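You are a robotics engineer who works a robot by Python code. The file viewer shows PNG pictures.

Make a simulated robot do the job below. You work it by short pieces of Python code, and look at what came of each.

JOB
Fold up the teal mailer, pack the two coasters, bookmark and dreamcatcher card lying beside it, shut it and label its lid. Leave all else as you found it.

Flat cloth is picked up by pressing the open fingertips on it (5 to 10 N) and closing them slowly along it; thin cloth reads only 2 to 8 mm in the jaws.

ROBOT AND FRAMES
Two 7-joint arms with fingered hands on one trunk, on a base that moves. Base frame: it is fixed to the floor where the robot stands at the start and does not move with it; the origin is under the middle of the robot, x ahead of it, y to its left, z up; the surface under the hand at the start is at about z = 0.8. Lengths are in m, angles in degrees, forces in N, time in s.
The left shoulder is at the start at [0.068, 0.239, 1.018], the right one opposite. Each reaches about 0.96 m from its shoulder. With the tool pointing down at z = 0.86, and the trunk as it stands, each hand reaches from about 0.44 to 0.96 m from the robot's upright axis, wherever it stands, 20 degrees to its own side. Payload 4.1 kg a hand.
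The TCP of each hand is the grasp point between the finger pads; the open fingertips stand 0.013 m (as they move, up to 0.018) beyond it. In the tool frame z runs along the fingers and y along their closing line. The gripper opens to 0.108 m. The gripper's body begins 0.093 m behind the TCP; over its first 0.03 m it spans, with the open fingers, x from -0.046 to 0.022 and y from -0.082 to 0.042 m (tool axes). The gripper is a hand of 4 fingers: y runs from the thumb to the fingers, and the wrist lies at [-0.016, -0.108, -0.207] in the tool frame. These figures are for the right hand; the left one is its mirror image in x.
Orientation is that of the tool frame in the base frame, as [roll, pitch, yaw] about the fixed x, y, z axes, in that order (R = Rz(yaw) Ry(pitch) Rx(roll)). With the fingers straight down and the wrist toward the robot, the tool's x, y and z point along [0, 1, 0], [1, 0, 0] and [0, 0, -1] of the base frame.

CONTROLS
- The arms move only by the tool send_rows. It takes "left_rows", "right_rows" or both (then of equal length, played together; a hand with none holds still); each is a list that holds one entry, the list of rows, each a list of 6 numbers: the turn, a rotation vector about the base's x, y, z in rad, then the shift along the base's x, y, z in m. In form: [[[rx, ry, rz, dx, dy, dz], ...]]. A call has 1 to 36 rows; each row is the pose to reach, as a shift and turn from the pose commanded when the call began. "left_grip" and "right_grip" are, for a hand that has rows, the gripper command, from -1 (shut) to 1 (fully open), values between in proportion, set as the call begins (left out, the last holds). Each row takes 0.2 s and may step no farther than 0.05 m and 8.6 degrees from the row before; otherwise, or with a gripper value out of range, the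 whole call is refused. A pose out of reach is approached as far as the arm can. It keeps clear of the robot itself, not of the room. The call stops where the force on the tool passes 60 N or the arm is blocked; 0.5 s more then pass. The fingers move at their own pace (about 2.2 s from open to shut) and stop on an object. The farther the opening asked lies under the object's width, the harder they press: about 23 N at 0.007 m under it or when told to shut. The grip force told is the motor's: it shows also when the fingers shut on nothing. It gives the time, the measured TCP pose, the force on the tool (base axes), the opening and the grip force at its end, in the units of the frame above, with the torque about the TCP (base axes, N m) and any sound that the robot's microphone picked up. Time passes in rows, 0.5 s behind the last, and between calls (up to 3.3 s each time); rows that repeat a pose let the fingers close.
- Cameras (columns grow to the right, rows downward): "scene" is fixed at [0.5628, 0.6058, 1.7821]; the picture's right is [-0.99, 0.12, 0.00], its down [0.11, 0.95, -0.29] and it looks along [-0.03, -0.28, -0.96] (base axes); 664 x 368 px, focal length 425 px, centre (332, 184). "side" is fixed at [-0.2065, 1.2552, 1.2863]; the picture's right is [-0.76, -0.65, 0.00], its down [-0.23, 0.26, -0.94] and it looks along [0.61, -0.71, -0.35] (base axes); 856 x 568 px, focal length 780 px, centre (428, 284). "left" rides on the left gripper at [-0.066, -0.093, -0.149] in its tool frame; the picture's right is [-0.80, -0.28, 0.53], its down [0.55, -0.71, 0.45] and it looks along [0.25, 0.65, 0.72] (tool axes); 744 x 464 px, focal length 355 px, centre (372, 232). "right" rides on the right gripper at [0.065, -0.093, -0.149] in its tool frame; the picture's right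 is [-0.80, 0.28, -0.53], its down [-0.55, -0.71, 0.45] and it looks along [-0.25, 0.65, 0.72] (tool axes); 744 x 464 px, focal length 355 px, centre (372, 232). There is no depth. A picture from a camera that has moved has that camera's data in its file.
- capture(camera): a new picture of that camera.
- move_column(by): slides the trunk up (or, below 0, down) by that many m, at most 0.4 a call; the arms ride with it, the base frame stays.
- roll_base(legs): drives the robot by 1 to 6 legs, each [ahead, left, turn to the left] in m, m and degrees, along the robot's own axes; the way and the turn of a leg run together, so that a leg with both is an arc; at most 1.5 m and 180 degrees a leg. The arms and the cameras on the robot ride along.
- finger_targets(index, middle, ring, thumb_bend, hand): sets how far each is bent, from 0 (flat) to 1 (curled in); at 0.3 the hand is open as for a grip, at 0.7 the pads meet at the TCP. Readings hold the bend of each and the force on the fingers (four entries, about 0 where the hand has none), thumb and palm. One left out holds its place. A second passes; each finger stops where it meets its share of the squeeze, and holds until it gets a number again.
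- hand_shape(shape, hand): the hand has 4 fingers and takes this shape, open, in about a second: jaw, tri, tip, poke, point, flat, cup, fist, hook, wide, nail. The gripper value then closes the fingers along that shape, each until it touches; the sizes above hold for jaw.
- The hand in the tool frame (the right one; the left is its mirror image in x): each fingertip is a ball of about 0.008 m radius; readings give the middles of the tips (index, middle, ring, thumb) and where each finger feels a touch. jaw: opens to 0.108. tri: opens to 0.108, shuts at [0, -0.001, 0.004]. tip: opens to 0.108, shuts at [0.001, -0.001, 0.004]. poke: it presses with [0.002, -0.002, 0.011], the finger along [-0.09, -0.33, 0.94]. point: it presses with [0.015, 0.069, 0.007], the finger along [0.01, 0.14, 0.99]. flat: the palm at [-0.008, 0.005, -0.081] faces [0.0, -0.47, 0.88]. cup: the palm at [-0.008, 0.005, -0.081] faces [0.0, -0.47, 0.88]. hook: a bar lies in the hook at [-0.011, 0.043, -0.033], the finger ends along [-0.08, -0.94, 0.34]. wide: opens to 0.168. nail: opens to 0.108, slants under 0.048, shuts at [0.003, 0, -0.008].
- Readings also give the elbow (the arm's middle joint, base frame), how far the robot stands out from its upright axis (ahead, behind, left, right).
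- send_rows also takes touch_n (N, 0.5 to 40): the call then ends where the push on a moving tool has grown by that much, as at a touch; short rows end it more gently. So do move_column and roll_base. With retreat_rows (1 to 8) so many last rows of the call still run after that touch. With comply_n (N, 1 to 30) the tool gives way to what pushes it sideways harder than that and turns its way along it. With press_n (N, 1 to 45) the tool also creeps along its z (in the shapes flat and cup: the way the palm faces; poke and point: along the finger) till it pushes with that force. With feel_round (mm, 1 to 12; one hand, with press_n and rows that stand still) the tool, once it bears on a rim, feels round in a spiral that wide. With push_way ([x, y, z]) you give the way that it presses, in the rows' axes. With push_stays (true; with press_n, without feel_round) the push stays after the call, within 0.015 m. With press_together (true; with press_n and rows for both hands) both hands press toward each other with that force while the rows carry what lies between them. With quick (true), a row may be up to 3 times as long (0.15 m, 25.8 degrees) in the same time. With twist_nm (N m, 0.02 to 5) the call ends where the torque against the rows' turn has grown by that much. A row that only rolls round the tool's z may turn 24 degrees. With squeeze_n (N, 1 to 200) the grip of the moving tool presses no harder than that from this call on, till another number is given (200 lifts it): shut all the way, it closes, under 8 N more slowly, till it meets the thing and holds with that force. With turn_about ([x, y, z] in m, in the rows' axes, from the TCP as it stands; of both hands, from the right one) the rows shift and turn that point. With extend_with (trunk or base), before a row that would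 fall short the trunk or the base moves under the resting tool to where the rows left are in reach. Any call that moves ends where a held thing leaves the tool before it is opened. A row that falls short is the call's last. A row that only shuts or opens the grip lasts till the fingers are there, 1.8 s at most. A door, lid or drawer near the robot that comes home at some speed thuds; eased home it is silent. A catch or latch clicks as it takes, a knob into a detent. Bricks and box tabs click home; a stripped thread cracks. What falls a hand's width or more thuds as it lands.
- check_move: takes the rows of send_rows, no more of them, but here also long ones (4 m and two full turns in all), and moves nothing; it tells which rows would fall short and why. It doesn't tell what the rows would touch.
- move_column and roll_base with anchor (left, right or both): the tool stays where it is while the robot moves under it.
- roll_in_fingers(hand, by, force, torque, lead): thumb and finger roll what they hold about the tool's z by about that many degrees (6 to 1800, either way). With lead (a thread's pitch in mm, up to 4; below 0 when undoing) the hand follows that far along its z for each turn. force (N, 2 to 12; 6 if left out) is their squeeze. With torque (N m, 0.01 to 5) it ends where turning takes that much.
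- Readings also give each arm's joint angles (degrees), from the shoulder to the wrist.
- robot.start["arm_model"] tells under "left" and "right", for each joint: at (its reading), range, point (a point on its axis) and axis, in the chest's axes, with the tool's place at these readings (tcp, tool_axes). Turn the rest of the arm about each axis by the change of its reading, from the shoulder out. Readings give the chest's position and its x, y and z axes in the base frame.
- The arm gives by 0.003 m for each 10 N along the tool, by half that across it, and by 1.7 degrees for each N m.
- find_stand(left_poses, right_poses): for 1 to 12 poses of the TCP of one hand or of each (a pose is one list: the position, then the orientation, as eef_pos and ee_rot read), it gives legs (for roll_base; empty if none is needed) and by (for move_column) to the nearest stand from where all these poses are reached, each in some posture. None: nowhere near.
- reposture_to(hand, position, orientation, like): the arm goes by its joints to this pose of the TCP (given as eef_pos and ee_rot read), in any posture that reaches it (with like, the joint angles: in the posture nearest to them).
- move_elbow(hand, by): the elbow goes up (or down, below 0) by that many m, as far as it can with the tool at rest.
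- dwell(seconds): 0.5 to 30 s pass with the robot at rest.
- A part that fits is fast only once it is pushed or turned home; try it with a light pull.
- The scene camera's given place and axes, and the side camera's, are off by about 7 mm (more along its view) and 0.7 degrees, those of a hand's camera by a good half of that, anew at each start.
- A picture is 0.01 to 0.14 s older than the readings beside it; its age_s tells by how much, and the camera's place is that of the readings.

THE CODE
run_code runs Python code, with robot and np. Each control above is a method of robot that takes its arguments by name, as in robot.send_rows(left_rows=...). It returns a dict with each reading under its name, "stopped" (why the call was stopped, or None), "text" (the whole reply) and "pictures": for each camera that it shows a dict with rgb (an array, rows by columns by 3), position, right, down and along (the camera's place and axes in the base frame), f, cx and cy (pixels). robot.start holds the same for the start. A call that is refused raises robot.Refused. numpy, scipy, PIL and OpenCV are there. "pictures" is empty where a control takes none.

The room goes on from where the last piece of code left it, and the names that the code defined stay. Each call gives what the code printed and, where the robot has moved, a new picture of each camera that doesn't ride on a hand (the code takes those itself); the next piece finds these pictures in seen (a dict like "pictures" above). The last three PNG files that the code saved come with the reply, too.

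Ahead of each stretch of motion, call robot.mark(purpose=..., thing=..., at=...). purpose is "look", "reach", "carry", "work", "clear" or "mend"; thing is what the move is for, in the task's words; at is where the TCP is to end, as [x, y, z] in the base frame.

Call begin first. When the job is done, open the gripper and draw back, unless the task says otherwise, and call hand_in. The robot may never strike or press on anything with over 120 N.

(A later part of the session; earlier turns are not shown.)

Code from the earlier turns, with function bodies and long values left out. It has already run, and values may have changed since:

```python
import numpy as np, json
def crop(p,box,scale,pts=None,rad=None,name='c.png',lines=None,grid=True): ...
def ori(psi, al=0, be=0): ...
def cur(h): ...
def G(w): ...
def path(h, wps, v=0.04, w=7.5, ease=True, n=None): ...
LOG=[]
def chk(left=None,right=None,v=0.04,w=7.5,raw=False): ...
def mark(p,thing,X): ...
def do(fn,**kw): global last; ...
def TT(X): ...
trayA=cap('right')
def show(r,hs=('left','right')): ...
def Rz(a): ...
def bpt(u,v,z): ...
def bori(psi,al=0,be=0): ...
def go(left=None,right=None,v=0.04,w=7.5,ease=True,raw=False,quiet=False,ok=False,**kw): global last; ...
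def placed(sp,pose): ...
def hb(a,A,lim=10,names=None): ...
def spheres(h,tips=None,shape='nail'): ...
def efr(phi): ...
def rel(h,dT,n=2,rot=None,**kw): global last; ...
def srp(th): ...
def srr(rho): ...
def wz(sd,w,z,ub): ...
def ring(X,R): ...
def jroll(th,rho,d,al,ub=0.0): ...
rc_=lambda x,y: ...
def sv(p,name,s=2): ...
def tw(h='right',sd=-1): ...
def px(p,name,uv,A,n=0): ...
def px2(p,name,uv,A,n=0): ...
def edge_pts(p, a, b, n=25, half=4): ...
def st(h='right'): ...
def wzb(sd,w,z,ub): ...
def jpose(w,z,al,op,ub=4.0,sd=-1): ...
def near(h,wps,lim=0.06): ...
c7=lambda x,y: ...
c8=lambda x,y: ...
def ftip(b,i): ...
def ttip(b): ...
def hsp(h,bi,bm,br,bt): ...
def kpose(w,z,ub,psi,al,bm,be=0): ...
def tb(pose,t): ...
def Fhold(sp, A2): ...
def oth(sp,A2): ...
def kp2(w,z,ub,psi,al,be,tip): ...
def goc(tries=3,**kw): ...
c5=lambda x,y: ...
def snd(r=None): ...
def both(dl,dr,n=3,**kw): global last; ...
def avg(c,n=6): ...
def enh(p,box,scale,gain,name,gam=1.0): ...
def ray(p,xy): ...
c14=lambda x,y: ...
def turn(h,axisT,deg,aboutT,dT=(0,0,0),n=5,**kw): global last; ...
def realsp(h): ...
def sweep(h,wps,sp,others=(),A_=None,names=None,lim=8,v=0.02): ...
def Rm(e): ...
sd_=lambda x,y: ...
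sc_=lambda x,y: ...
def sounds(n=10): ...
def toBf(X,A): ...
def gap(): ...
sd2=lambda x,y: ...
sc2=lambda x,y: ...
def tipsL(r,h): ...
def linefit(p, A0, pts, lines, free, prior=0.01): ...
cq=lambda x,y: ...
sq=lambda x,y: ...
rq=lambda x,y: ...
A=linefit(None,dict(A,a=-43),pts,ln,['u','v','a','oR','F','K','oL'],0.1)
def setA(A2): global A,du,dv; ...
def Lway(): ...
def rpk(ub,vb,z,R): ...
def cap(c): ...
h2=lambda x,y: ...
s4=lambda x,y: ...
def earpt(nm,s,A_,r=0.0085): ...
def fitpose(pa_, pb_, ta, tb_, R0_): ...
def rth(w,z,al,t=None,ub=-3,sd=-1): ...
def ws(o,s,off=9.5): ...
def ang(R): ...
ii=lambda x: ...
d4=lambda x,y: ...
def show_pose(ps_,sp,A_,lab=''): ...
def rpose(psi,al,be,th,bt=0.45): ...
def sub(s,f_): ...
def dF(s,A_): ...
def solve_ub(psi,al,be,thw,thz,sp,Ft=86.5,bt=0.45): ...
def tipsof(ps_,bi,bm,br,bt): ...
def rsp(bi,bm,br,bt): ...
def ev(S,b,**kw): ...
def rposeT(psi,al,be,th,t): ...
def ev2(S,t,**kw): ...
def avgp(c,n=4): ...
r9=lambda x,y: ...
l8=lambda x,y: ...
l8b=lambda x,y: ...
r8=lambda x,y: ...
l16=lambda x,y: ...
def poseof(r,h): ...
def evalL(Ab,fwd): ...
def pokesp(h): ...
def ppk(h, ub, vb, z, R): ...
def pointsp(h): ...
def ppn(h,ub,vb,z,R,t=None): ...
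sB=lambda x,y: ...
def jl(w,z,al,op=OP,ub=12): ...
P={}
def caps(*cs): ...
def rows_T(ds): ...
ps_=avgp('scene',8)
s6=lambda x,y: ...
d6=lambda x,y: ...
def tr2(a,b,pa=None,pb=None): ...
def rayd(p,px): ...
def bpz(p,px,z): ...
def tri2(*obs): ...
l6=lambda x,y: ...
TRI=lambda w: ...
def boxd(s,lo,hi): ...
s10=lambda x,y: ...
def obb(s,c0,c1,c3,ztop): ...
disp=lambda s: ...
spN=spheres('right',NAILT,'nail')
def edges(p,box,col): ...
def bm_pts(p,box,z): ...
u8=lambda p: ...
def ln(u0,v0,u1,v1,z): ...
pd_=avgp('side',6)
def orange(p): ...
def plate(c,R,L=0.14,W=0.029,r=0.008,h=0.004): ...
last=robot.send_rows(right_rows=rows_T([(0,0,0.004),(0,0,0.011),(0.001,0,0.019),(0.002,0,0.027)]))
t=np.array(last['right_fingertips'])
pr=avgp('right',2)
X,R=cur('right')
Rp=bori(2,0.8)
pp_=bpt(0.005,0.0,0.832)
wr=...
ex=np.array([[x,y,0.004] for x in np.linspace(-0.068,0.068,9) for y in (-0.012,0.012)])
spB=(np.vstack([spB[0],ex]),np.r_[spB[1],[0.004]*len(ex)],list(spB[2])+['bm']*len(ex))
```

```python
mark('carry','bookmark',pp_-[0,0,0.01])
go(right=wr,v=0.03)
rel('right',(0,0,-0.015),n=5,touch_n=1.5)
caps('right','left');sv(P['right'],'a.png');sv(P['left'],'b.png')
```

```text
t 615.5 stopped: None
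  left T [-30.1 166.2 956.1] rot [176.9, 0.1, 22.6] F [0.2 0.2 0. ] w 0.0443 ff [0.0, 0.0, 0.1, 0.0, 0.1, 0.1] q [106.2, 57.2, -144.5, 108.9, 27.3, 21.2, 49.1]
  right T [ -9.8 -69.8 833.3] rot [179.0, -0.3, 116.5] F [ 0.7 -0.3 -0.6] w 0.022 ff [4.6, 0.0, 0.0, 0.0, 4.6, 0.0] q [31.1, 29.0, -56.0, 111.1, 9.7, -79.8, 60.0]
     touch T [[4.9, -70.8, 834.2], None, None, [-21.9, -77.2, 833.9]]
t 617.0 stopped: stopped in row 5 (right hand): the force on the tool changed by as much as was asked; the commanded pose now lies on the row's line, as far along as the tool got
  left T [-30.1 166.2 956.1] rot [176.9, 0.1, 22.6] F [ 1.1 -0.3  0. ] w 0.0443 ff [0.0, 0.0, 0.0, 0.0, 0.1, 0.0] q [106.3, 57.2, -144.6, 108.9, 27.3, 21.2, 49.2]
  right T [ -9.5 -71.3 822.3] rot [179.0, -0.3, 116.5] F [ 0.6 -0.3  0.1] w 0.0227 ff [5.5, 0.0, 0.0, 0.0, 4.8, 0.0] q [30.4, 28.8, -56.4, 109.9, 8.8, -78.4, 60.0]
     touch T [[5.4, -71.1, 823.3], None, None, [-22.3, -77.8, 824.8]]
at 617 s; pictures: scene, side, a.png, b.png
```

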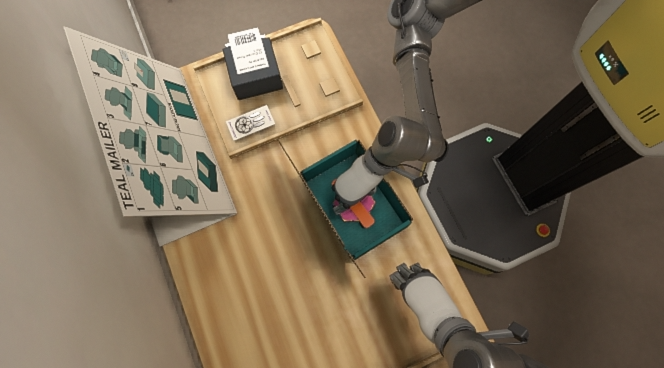

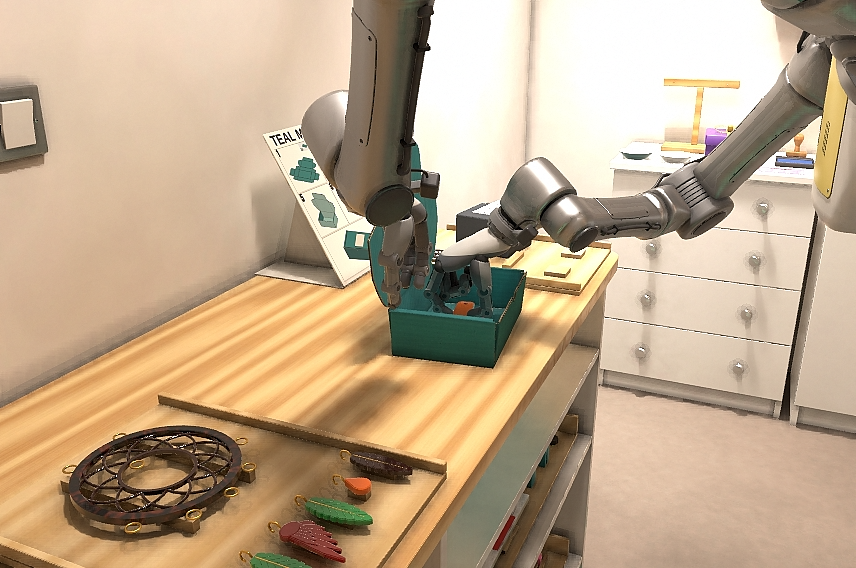

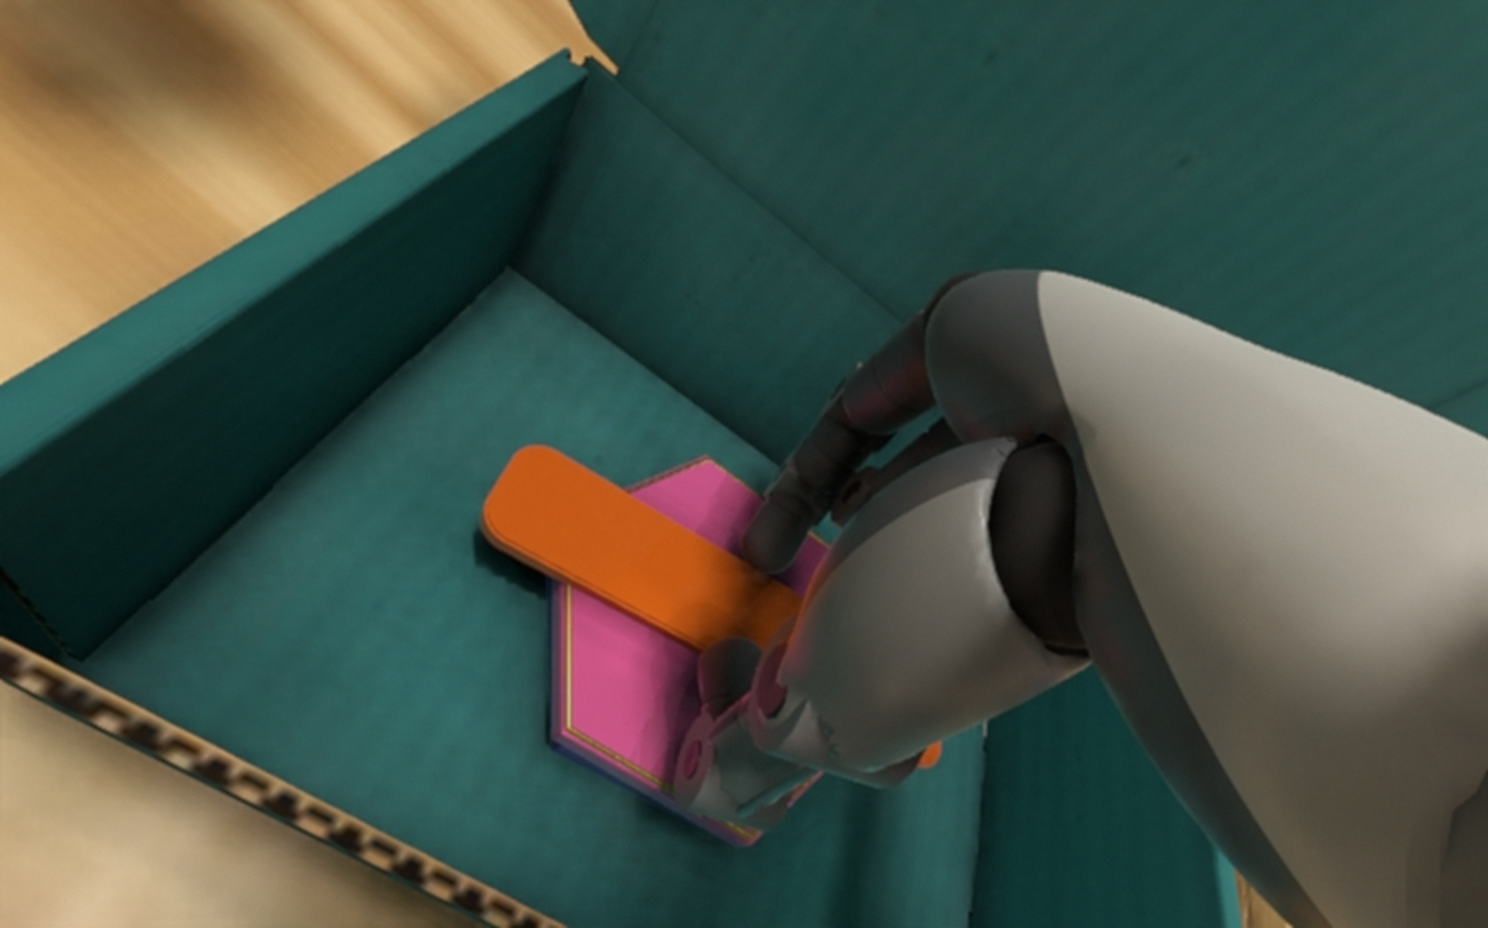

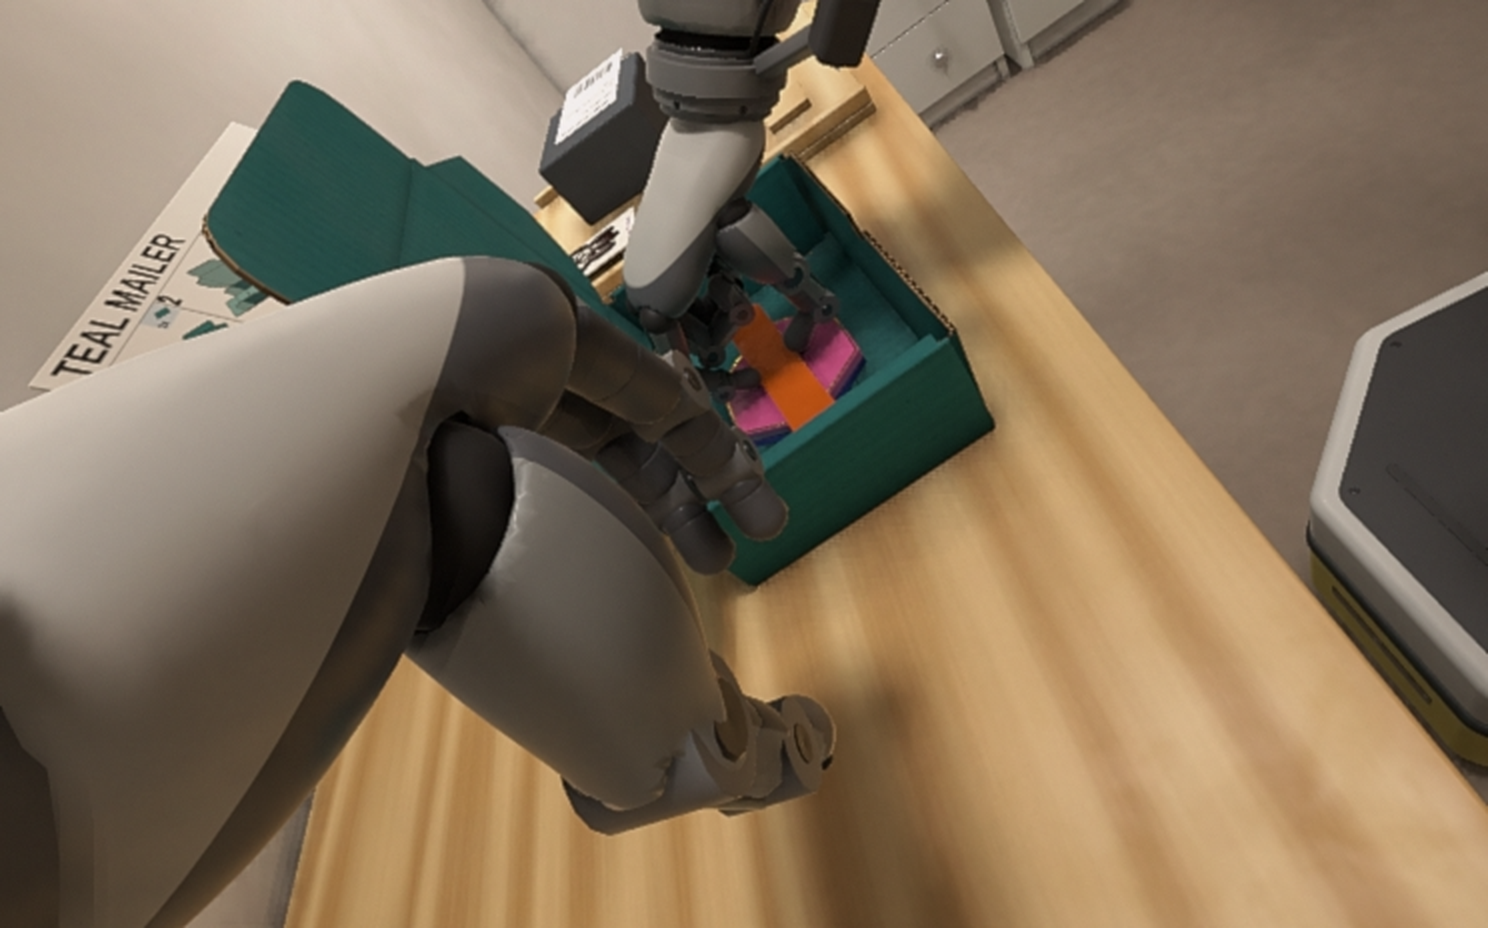

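```python
X,R=cur('right')
mark('clear','bookmark',X+[0,0,0.08])
last=robot.send_rows(right_rows=rows_T([(0,0,0),(0,0,0.0005)]),right_grip=G(0.036));LOG.append(last);show(last,('right',))
X,R=cur('right')
CD=np.array([0.1345,-0.3590,0.8205])
hv=(CD+[0,0.005,0.055],ori(0,0,0))
wr=[(X+[0,0,0.03],R),(X+[-0.002,-0.012,0.068],R),(np.array([-0.012,-0.2,0.905]),ori(6,0.5)),(np.array([0.04,-0.325,0.895]),ori(2,0)),hv]
sweep('right',wr,spN,[],lim=20,v=0.04)
print([disp(placed(spN,p_))[0] for p_ in path('right',wr)])
mark('reach','dreamcatcher card',CD)
goc(right=wr,v=0.04)
do('hand_shape',shape='wide',hand='right')
print(last['right_fingertips'])
caps('right','left');sv(P['right'],'a.png');sv(P['left'],'b.png')
```

```text
t 618.6 stopped: None
  right T [-10.6 -70.1 822.2] rot [179.0, -0.3, 116.5] F [-0.2  0.6  0.6] w 0.0357 ff [0.0, 0.0, 0.0, 0.1, 0.0, 0.0] q [30.4, 28.8, -56.3, 110.1, 8.9, -78.6, 60.0]
[-11, -71, 862] [] {}
[-13, -86, 892] [] {}
[-12, -118, 900] [] {}
[-12, -163, 904] [] {}
[-12, -204, 905] [] {}
[-5, -245, 904] [] {}
[11, -286, 901] [] {}
[32, -317, 897] [] {}
[56, -335, 892] [] {}
[91, -348, 885] [] {}
[134, -354, 876] [] {}
[310, 311, 294, 259, 218, 182, 144, 109, 83, 70, 59, 54, 53]
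t 622.3 stopped: None
  left T [-27.6 166.1 955.7] rot [176.9, 0.1, 22.6] F [-0.4 -0.2 -0.6] w 0.0443 ff [0.1, 0.0, 0.0, 0.0, 0.0, 0.0] q [106.3, 57.3, -144.5, 109.0, 27.3, 21.1, 49.1]
  right T [ 135.6 -354.8  874.9] rot [-179.9, 0.6, 107.1] F [-0.2 -0.1  0.7] w 0.0357 ff [0.1, 0.0, 0.0, 0.0, 0.1, 0.1] q [35.3, 47.1, -37.0, 90.2, 35.2, -63.2, 38.9]
t 623.2 stopped: None
  left T [-27.4 166.1 955.7] rot [176.9, 0.1, 22.6] F [ 0.5 -0.5  0.5] w 0.0443 ff [0.0, 0.0, 0.0, 0.0, 0.1, 0.0] q [106.3, 57.3, -144.5, 109.0, 27.3, 21.1, 49.1]
  right T [ 135.7 -354.7  875. ] rot [-179.9, 0.6, 107.1] F [-0.2 -1.3  0.3] w 0.1518 ff [0.1, 0.0, 0.0, 0.0, 0.1, 0.1] q [35.3, 47.1, -37.0, 90.2, 35.2, -63.2, 38.9]
[[0.008, 0.0894, -0.0176], [-0.0096, 0.0886, -0.0167], [-0.0272, 0.0868, -0.0187], [-0.009, -0.0769, -0.0054]]
at 623 s; pictures: scene, side, a.png, b.png
```

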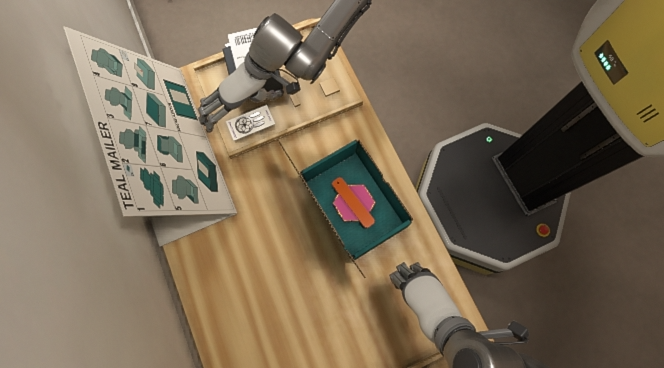

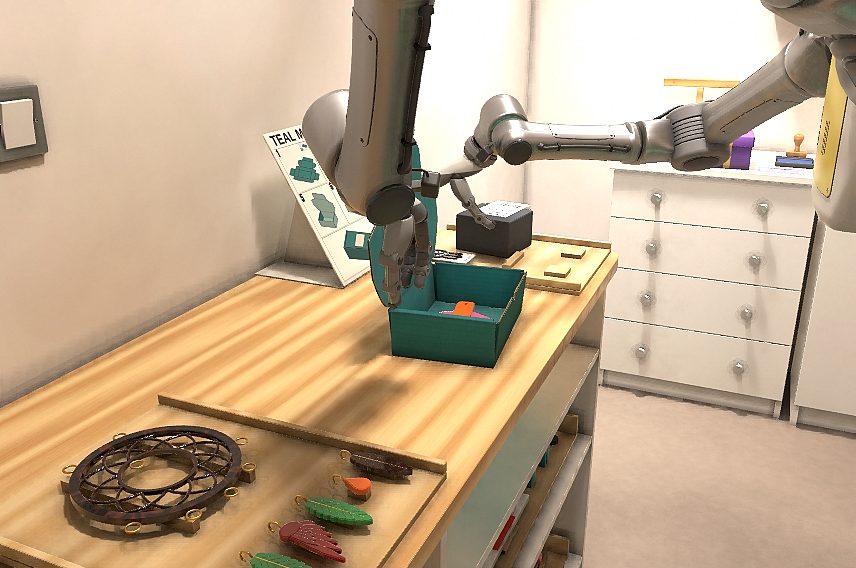

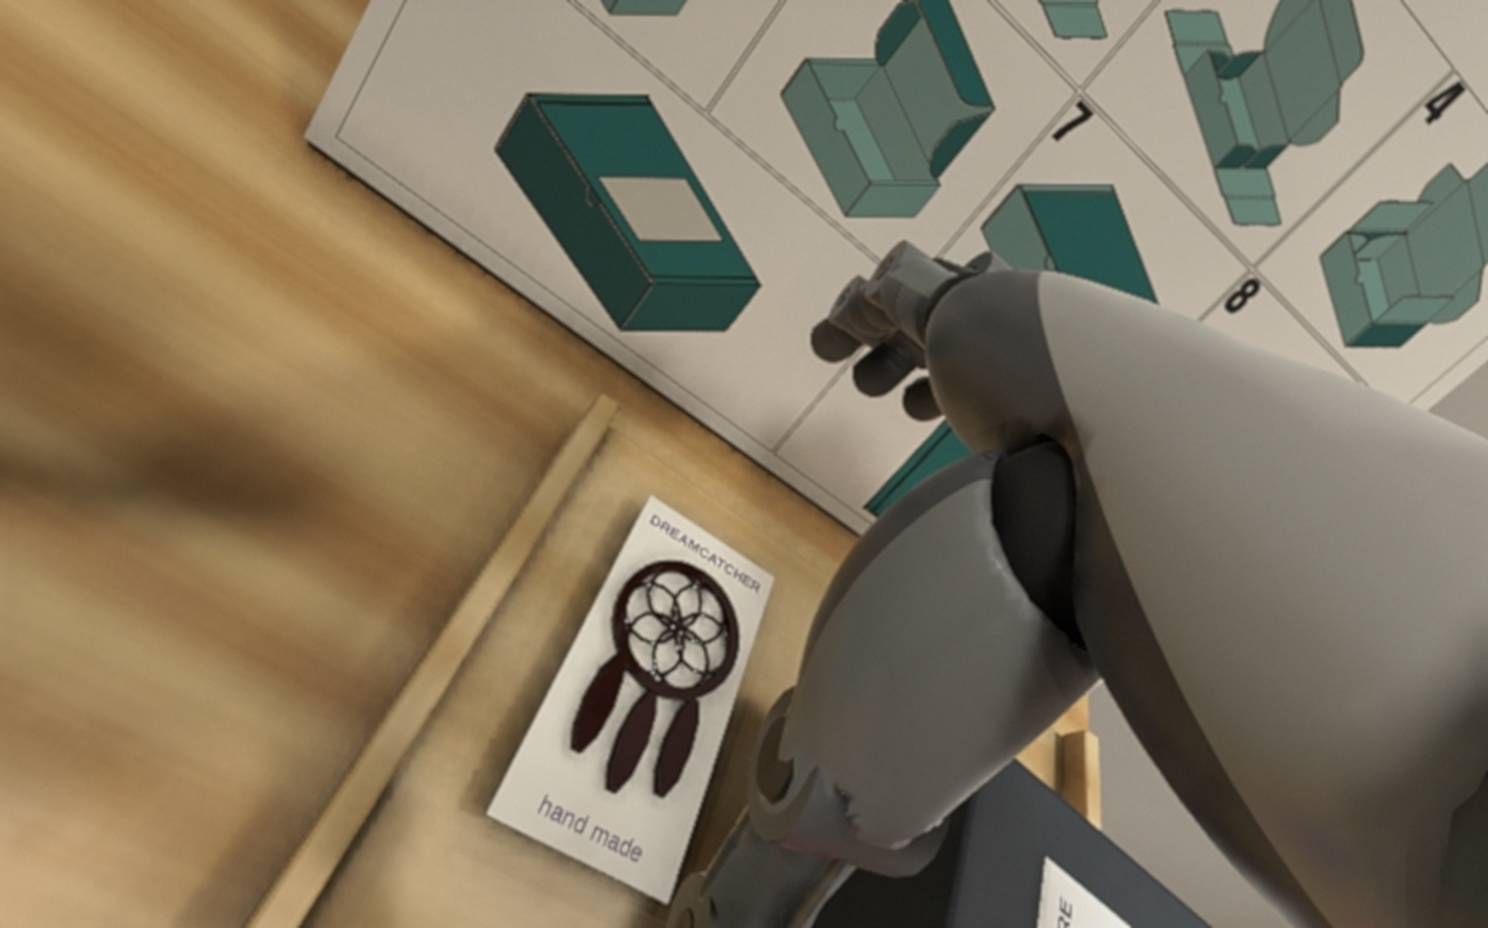

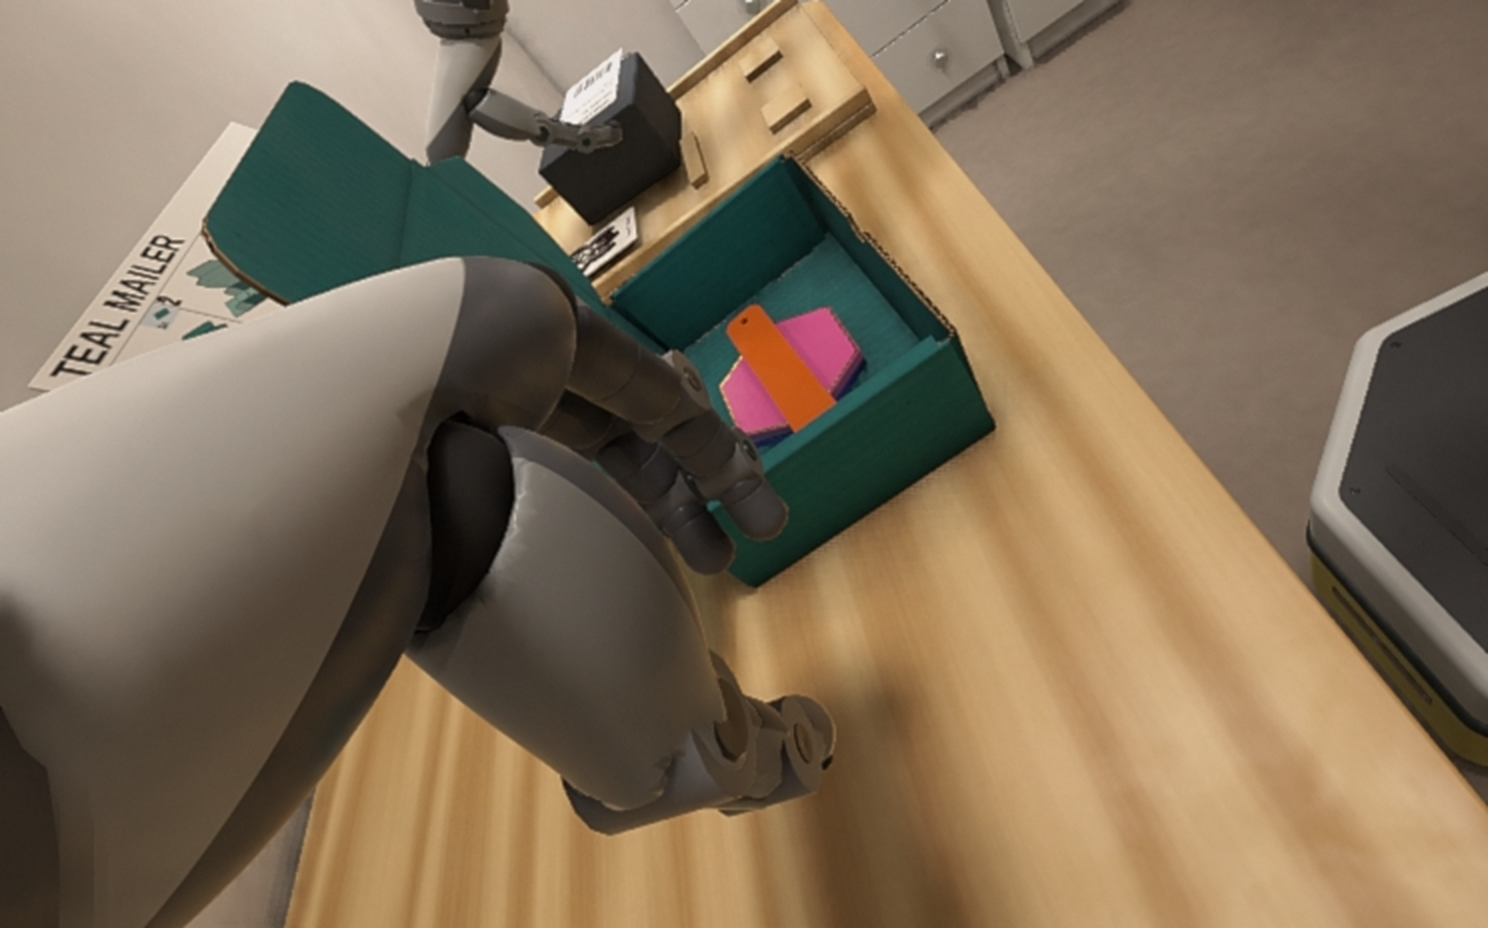

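```python
pr=P['right']
Q=[]
for a,b,c_ in [((298,812),(444,475),(651,495)),((247,697),(544,504),(774,577)),((489,601),(499,701),(668,904)),((540,714),(377,678),(487,813))]:
    x=tri2((ps_,s6(*a)),(trayA,h2(*b)),(pr,h2(*c_)));print(x,(bpz(pr,h2(*c_),0.8205)*1000).round(1))
print(tri2((ps_,s6(540,714)),(pd_,d6(281,440))) if False else '')
Rc=ori(0,0.5,4)
goc(right=[(np.array([0.1345,-0.354,0.842]),Rc)],v=0.012,right_grip=0.121/0.168*2-1)
X,R=cur('right');t=np.array(last['right_fingertips']);print(t,((X+t@R.T)*1000).round(1))
```

```text
(array([ 187.4, -330.8,  822.4]), [[-0.1, -0.1], [0.1, 0.4], [-0.3, -0.6]]) [ 188.4 -331.6  820.5]
(array([ 188.4, -386.5,  821.7]), [[0.2, 0.2], [0.5, 0.6], [0.3, -1.0]]) [ 188.4 -387.1  820.5]
(array([  80. , -387. ,  820.1]), [[0.8, 0.2], [1.6, -0.3], [0.1, -2.6]]) [  78.8 -387.3  820.5]
(array([  80.1, -330.7,  821.2]), [[0.6, 0.1], [1.3, -0.1], [0.4, -2.3]]) [  79.3 -331.2  820.5]

t 625.0 stopped: None
  left T [-27.5 166.1 955.8] rot [176.9, 0.1, 22.6] F [ 0.5 -0.4  0.6] w 0.0443 ff [0.0, 0.1, 0.0, 0.0, 0.1, 0.0] q [106.4, 57.3, -144.6, 109.0, 27.3, 21.2, 49.2]
  right T [ 133.7 -354.6  841.4] rot [179.5, -4.1, 106.7] F [-0.   0.3 -0.1] w 0.1206 ff [0.0, 0.1, 0.0, 0.0, 0.0, 0.0] q [32.9, 46.1, -36.7, 87.2, 36.9, -56.7, 38.8]
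[[ 0.0099  0.0661  0.0012]
 [-0.0094  0.0672  0.0008]
 [-0.0272  0.0695 -0.0034]
 [-0.0089 -0.0715 -0.0027]] [[ 199.9 -344.9  841.5]
 [ 200.9 -364.2  840.5]
 [ 203.1 -382.2  843.5]
 [  62.2 -363.5  842.8]]
at 625 s; pictures: scene, side
```

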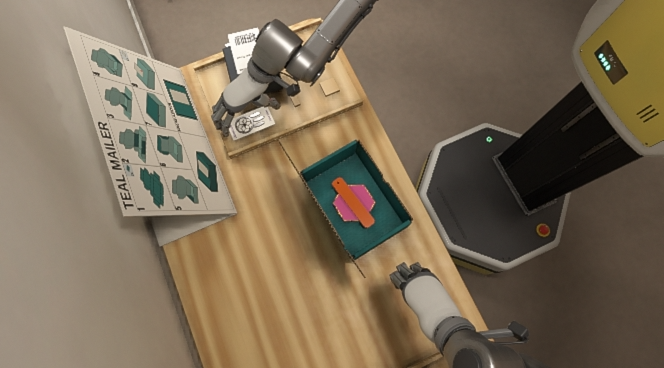

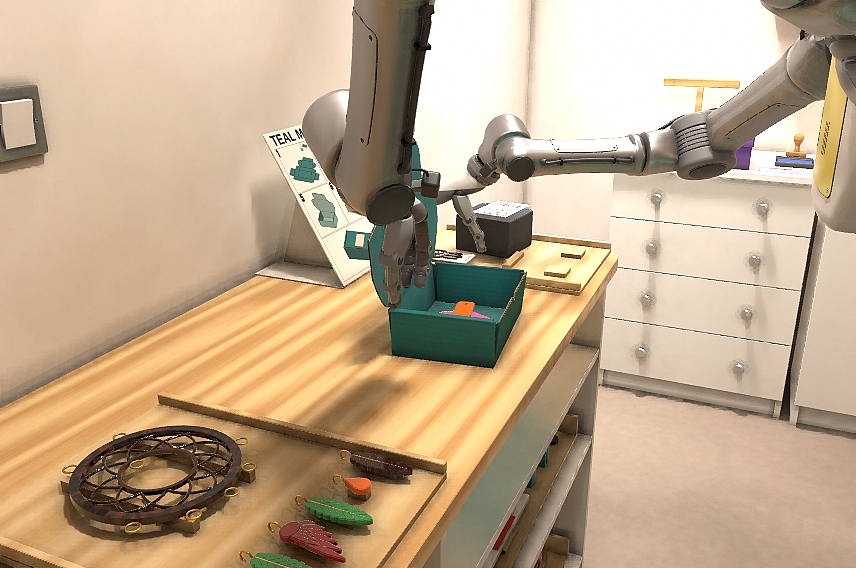

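```python
last=robot.send_rows(right_rows=rows_T([(0.002,0.0025,-0.008),(0.0028,0.003,-0.015),(0.0028,0.003,-0.018)]));LOG.append(last);show(last,('right',))
X,R=cur('right');t=np.array(last['right_fingertips']);print(((X+t@R.T)*1000).round(1))
last=robot.send_rows(right_rows=rows_T([(0,0,0)]*5),right_grip=-1,squeeze_n=7);LOG.append(last);show(last,('right',))
X,R=cur('right');t=np.array(last['right_fingertips']);print(t,((X+t@R.T)*1000).round(1))
caps('right');sv(P['right'],'a.png');enh(avgp('side',3),(410,210,510,280),11,0.9,'b.png')
```

```text
t 625.9 stopped: None
  right T [ 136.6 -350.6  825.1] rot [179.5, -4.1, 106.7] F [ 0.6 -0.8 -0.5] w 0.1215 ff [0.0, 0.0, 0.1, 0.0, 0.1, 0.0] q [32.9, 44.6, -37.3, 84.5, 36.0, -54.9, 38.3]
[[ 204.9 -341.6  826.6]
 [ 205.1 -360.8  824.6]
 [ 206.  -378.2  827.2]
 [  68.3 -358.1  826.1]]
t 628.2 stopped: None
  right T [ 138.2 -351.5  828.5] rot [179.5, -4.0, 106.7] F [0.1 0.8 5.4] w 0.1023 ff [2.6, 1.6, 0.4, 0.0, 5.0, 0.1] q [33.0, 44.6, -37.3, 84.6, 36.0, -55.1, 38.3]
     touch T [[191.3, -343.2, 820.5], [191.7, -360.9, 820.9], [190.3, -379.3, 820.7], [81.0, -358.4, 820.3]]
[[ 0.0097  0.0572  0.0038]
 [-0.0101  0.0582  0.0042]
 [-0.0273  0.054  -0.0004]
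 [-0.0067 -0.0608  0.002 ]] [[ 195.5 -341.7  825.9]
 [ 196.4 -361.5  824.1]
 [ 192.1 -378.9  827.5]
 [  77.4 -357.8  825.5]]
at 628 s; pictures: scene, side, a.png, b.png
```

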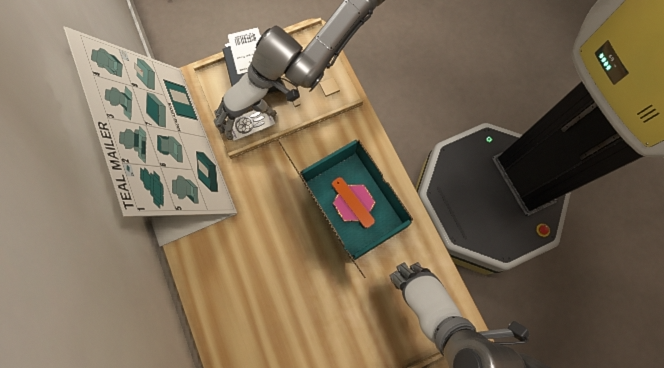

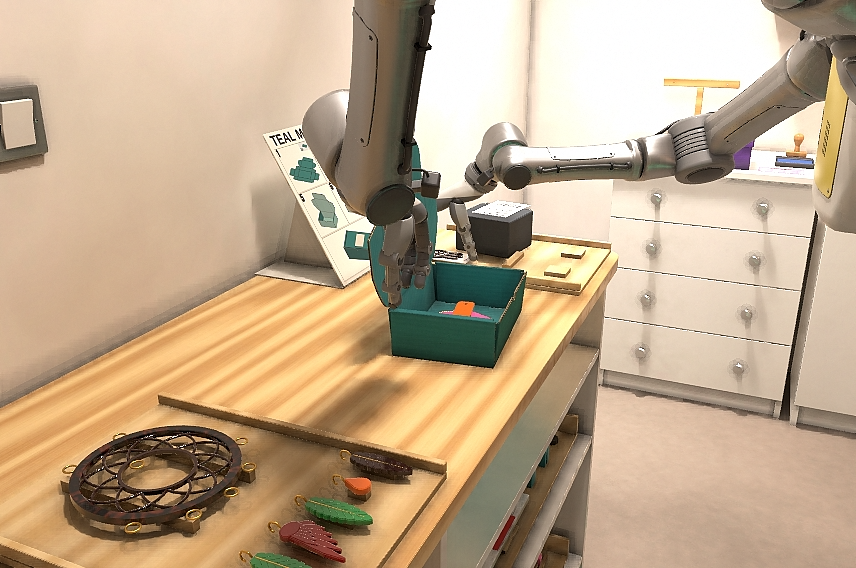

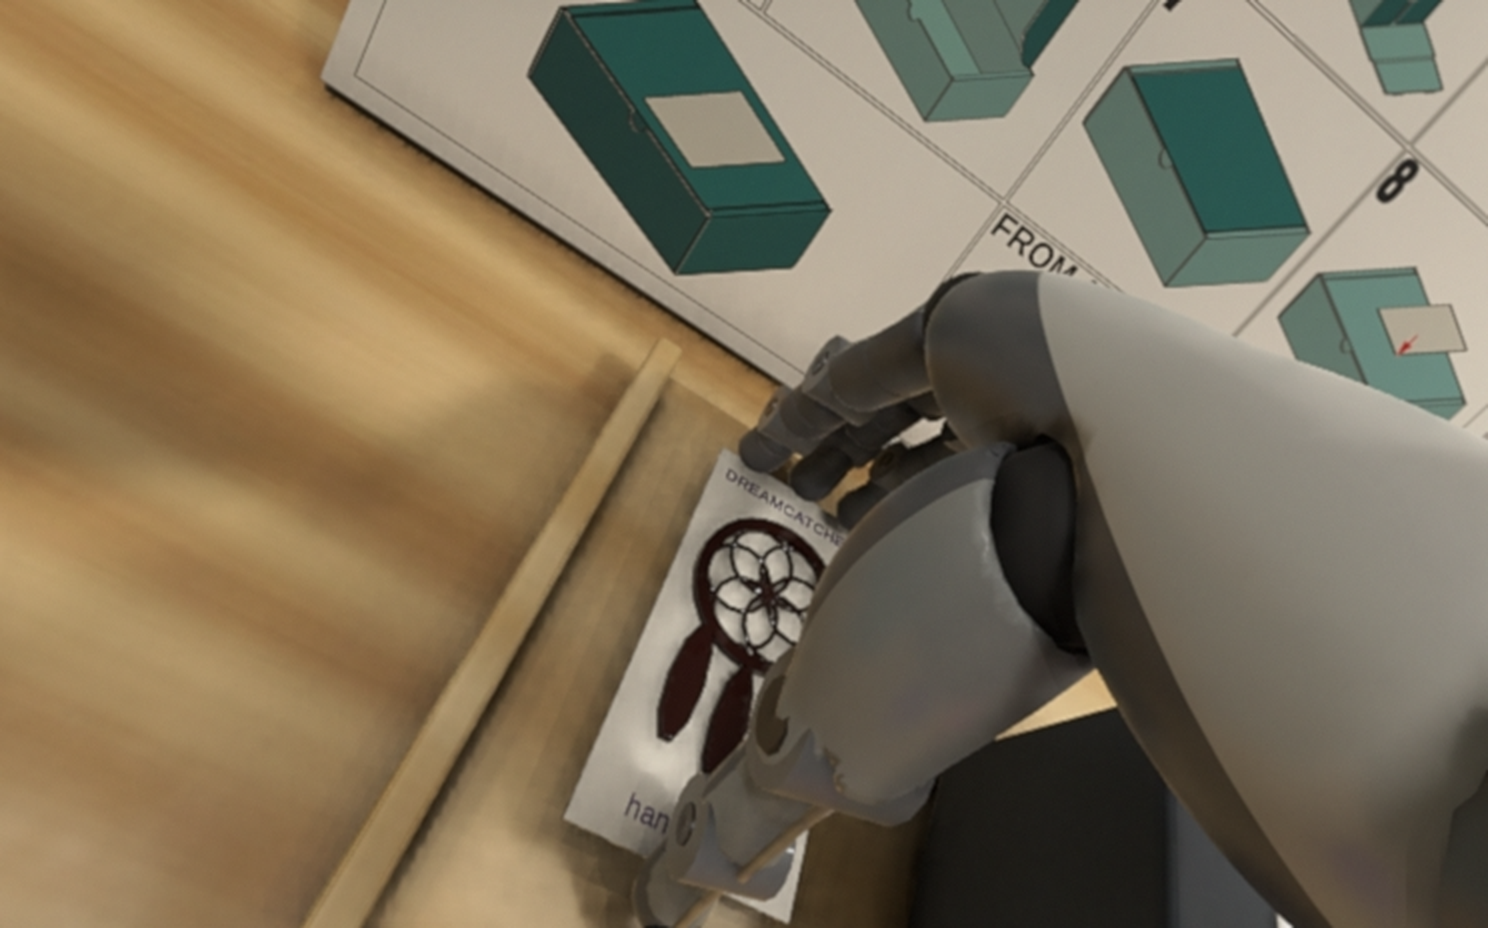

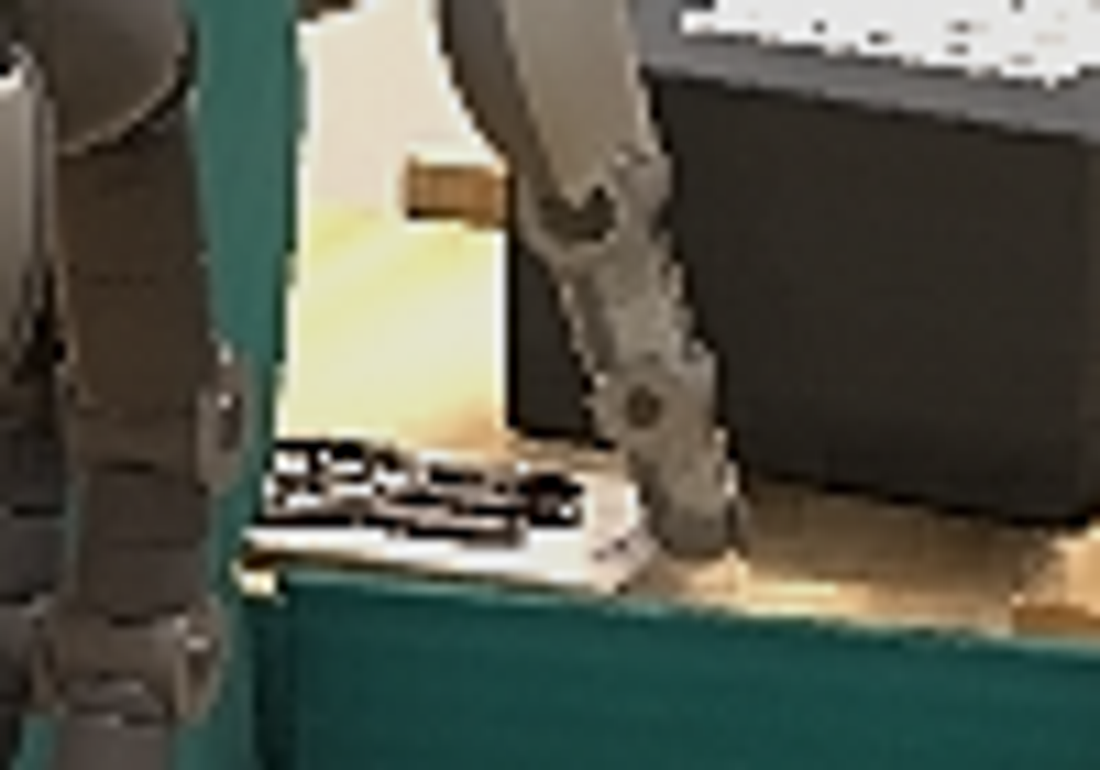

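```python
mark('mend','dreamcatcher card',[0.1365,-0.351,0.822])
last=robot.send_rows(right_rows=rows_T([(0,0,0),(0,0,0),(-0.0005,0,-0.002),(-0.0005,0,-0.0035)]),right_grip=0.118/0.168*2-1);LOG.append(last);show(last,('right',))
X,R=cur('right');t=np.array(last['right_fingertips']);print(((X+t@R.T)*1000).round(1))
```

```text
t 630.2 stopped: None
  right T [ 136.  -350.6  820.4] rot [179.5, -4.1, 106.7] F [-0.3  0.1 -0.2] w 0.1184 ff [0.0, 0.0, 0.1, 0.0, 0.0, 0.0] q [32.7, 44.3, -37.4, 84.2, 35.7, -54.5, 38.2]
[[ 202.1 -342.6  820.7]
 [ 203.1 -360.8  818.7]
 [ 202.7 -378.3  822.1]
 [  69.8 -358.2  820.4]]
at 630 s; pictures: scene, side
```

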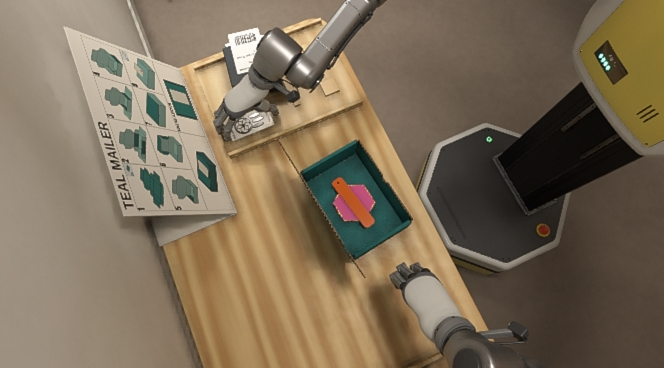

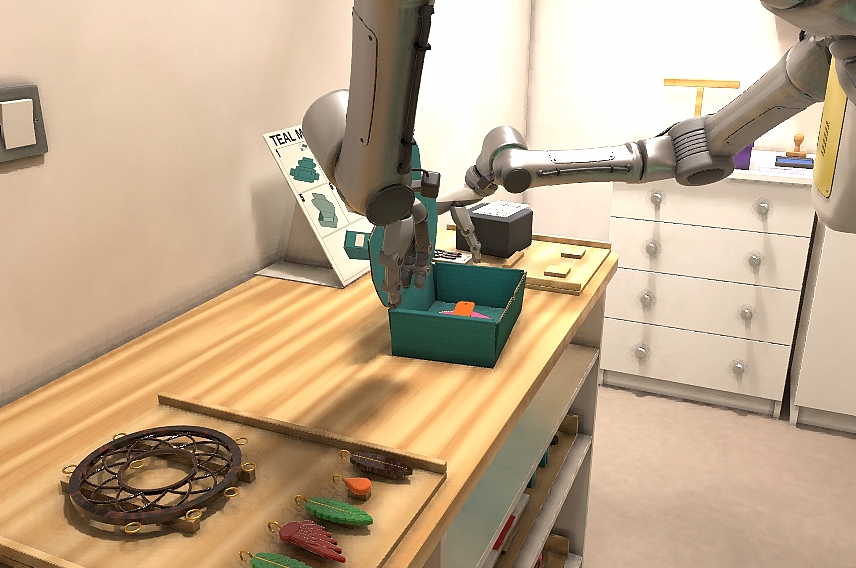

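```python
last=robot.send_rows(right_rows=rows_T([(0,0,0.0003)]*5),right_grip=-1,squeeze_n=7);LOG.append(last);show(last,('right',))
X,R=cur('right');t=np.array(last['right_fingertips']);print(t,((X+t@R.T)*1000).round(1))
caps('right');sv(P['right'],'a.png')
```

```text
t 632.4 stopped: None
  right T [ 136.9 -351.   822.1] rot [179.6, -4.1, 106.7] F [ 0.2 -0.9  3.6] w 0.107 ff [3.4, 2.7, 1.6, 0.0, 7.5, 0.0] q [32.7, 44.4, -37.4, 84.3, 35.8, -54.8, 38.3]
     touch T [[192.0, -341.6, 820.5], [191.7, -360.8, 818.2], [192.3, -378.3, 819.0], [82.0, -358.5, 819.0]]
[[ 0.0091  0.0611  0.0039]
 [-0.0093  0.0615  0.004 ]
 [-0.0273  0.062  -0.0003]
 [-0.0079 -0.0626  0.0018]] [[ 198.1 -341.8  819.3]
 [ 198.4 -360.2  817.9]
 [ 198.8 -378.4  820.9]
 [  74.3 -358.5  819.3]]
at 632 s; pictures: scene, side, a.png
```

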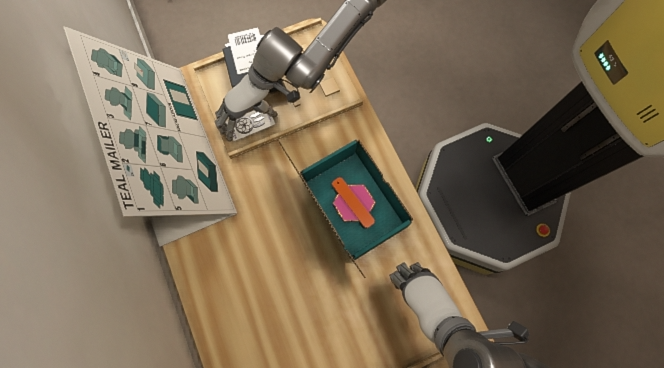

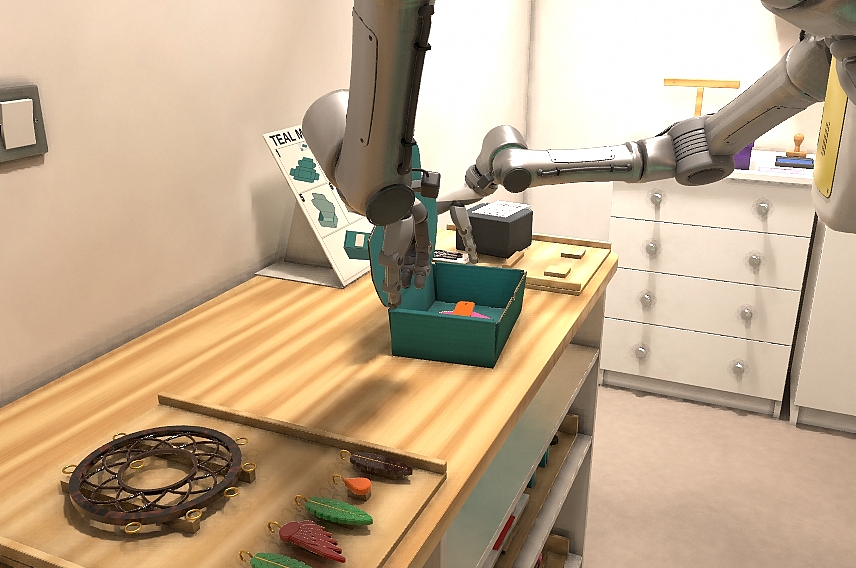

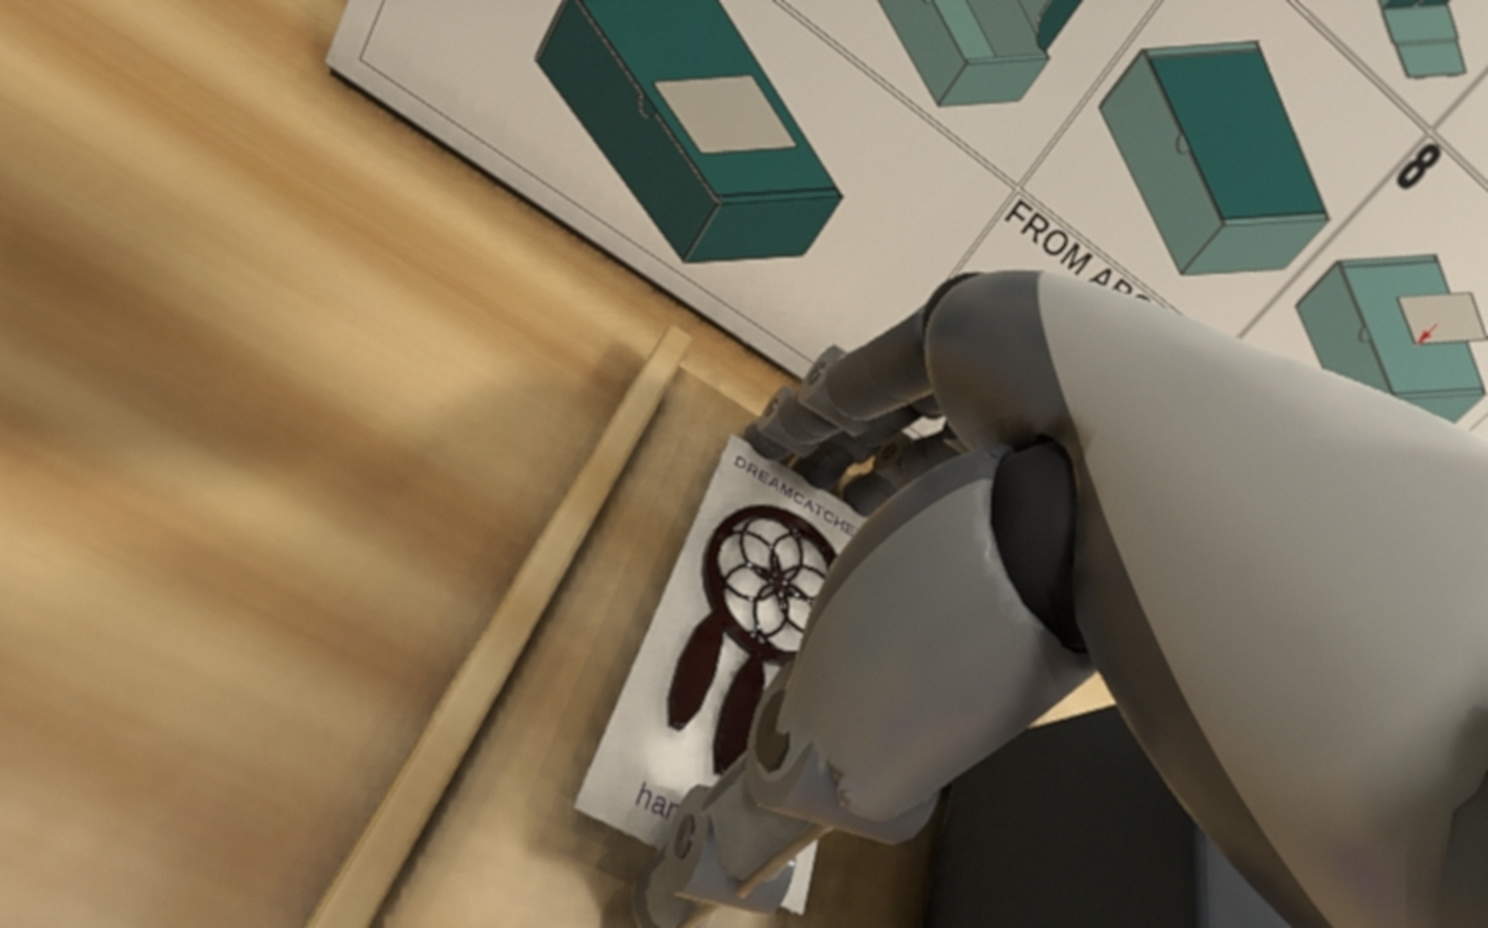

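```python
X,R=cur('right');t=np.array(last['right_fingertips'])
Cc=R.T@(np.array([0.137,-0.3592,0.819])-X);print(Cc)
to=t.copy();to[:3,1]+=0.004;to[3,1]-=0.004
spC=spheres('right',to,'jaw')
ps3=avgp('scene',4);Q=bm_pts(ps3,(325,170,385,235),0.823) if False else None
enh(ps3,(310,165,400,245),10,1.0,'a.png')
for psi in (48,52,56,60):
    Rp=Rz(A['a']+psi)@R;c=bpt(0.002,0,0.8245);p_=c-Rp@Cc
    print(psi,hb(placed(spC,(p_,Rp)),A,20,['F','K','lid','tuck','iL','iR']),[toBf(p_+Rp@x,A)-[0,113,0] for x in t])
```

```text
[-8.40261246e-03  8.85268462e-05  2.50632628e-03]
48 {'K': (8, 'r3'), 'lid': (16, 'r2'), 'table': (16, 'm3')} [array([30. , 57. , 23.8]), array([43.8, 45. , 22.4]), array([57.7, 33.1, 25.4]), array([-40.4, -46.2,  23.8])]
52 {'K': (11, 'r3'), 'lid': (18, 'r1'), 'table': (16, 'm3')} [array([25.9, 58.8, 23.8]), array([40.6, 47.8, 22.4]), array([55.2, 36.9, 25.4]), array([-37.1, -49. ,  23.8])]
56 {'K': (14, 'r3'), 'lid': (20, 'r1'), 'table': (16, 'm3')} [array([21.8, 60.3, 23.8]), array([37.2, 50.4, 22.4]), array([52.5, 40.5, 25.4]), array([-33.6, -51.6,  23.8])]
60 {'K': (17, 'r3'), 'table': (16, 'm3')} [array([17.5, 61.6, 23.8]), array([33.6, 52.7, 22.4]), array([49.6, 43.9, 25.4]), array([-29.9, -54. ,  23.8])]
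at 632 s; pictures: a.png
```

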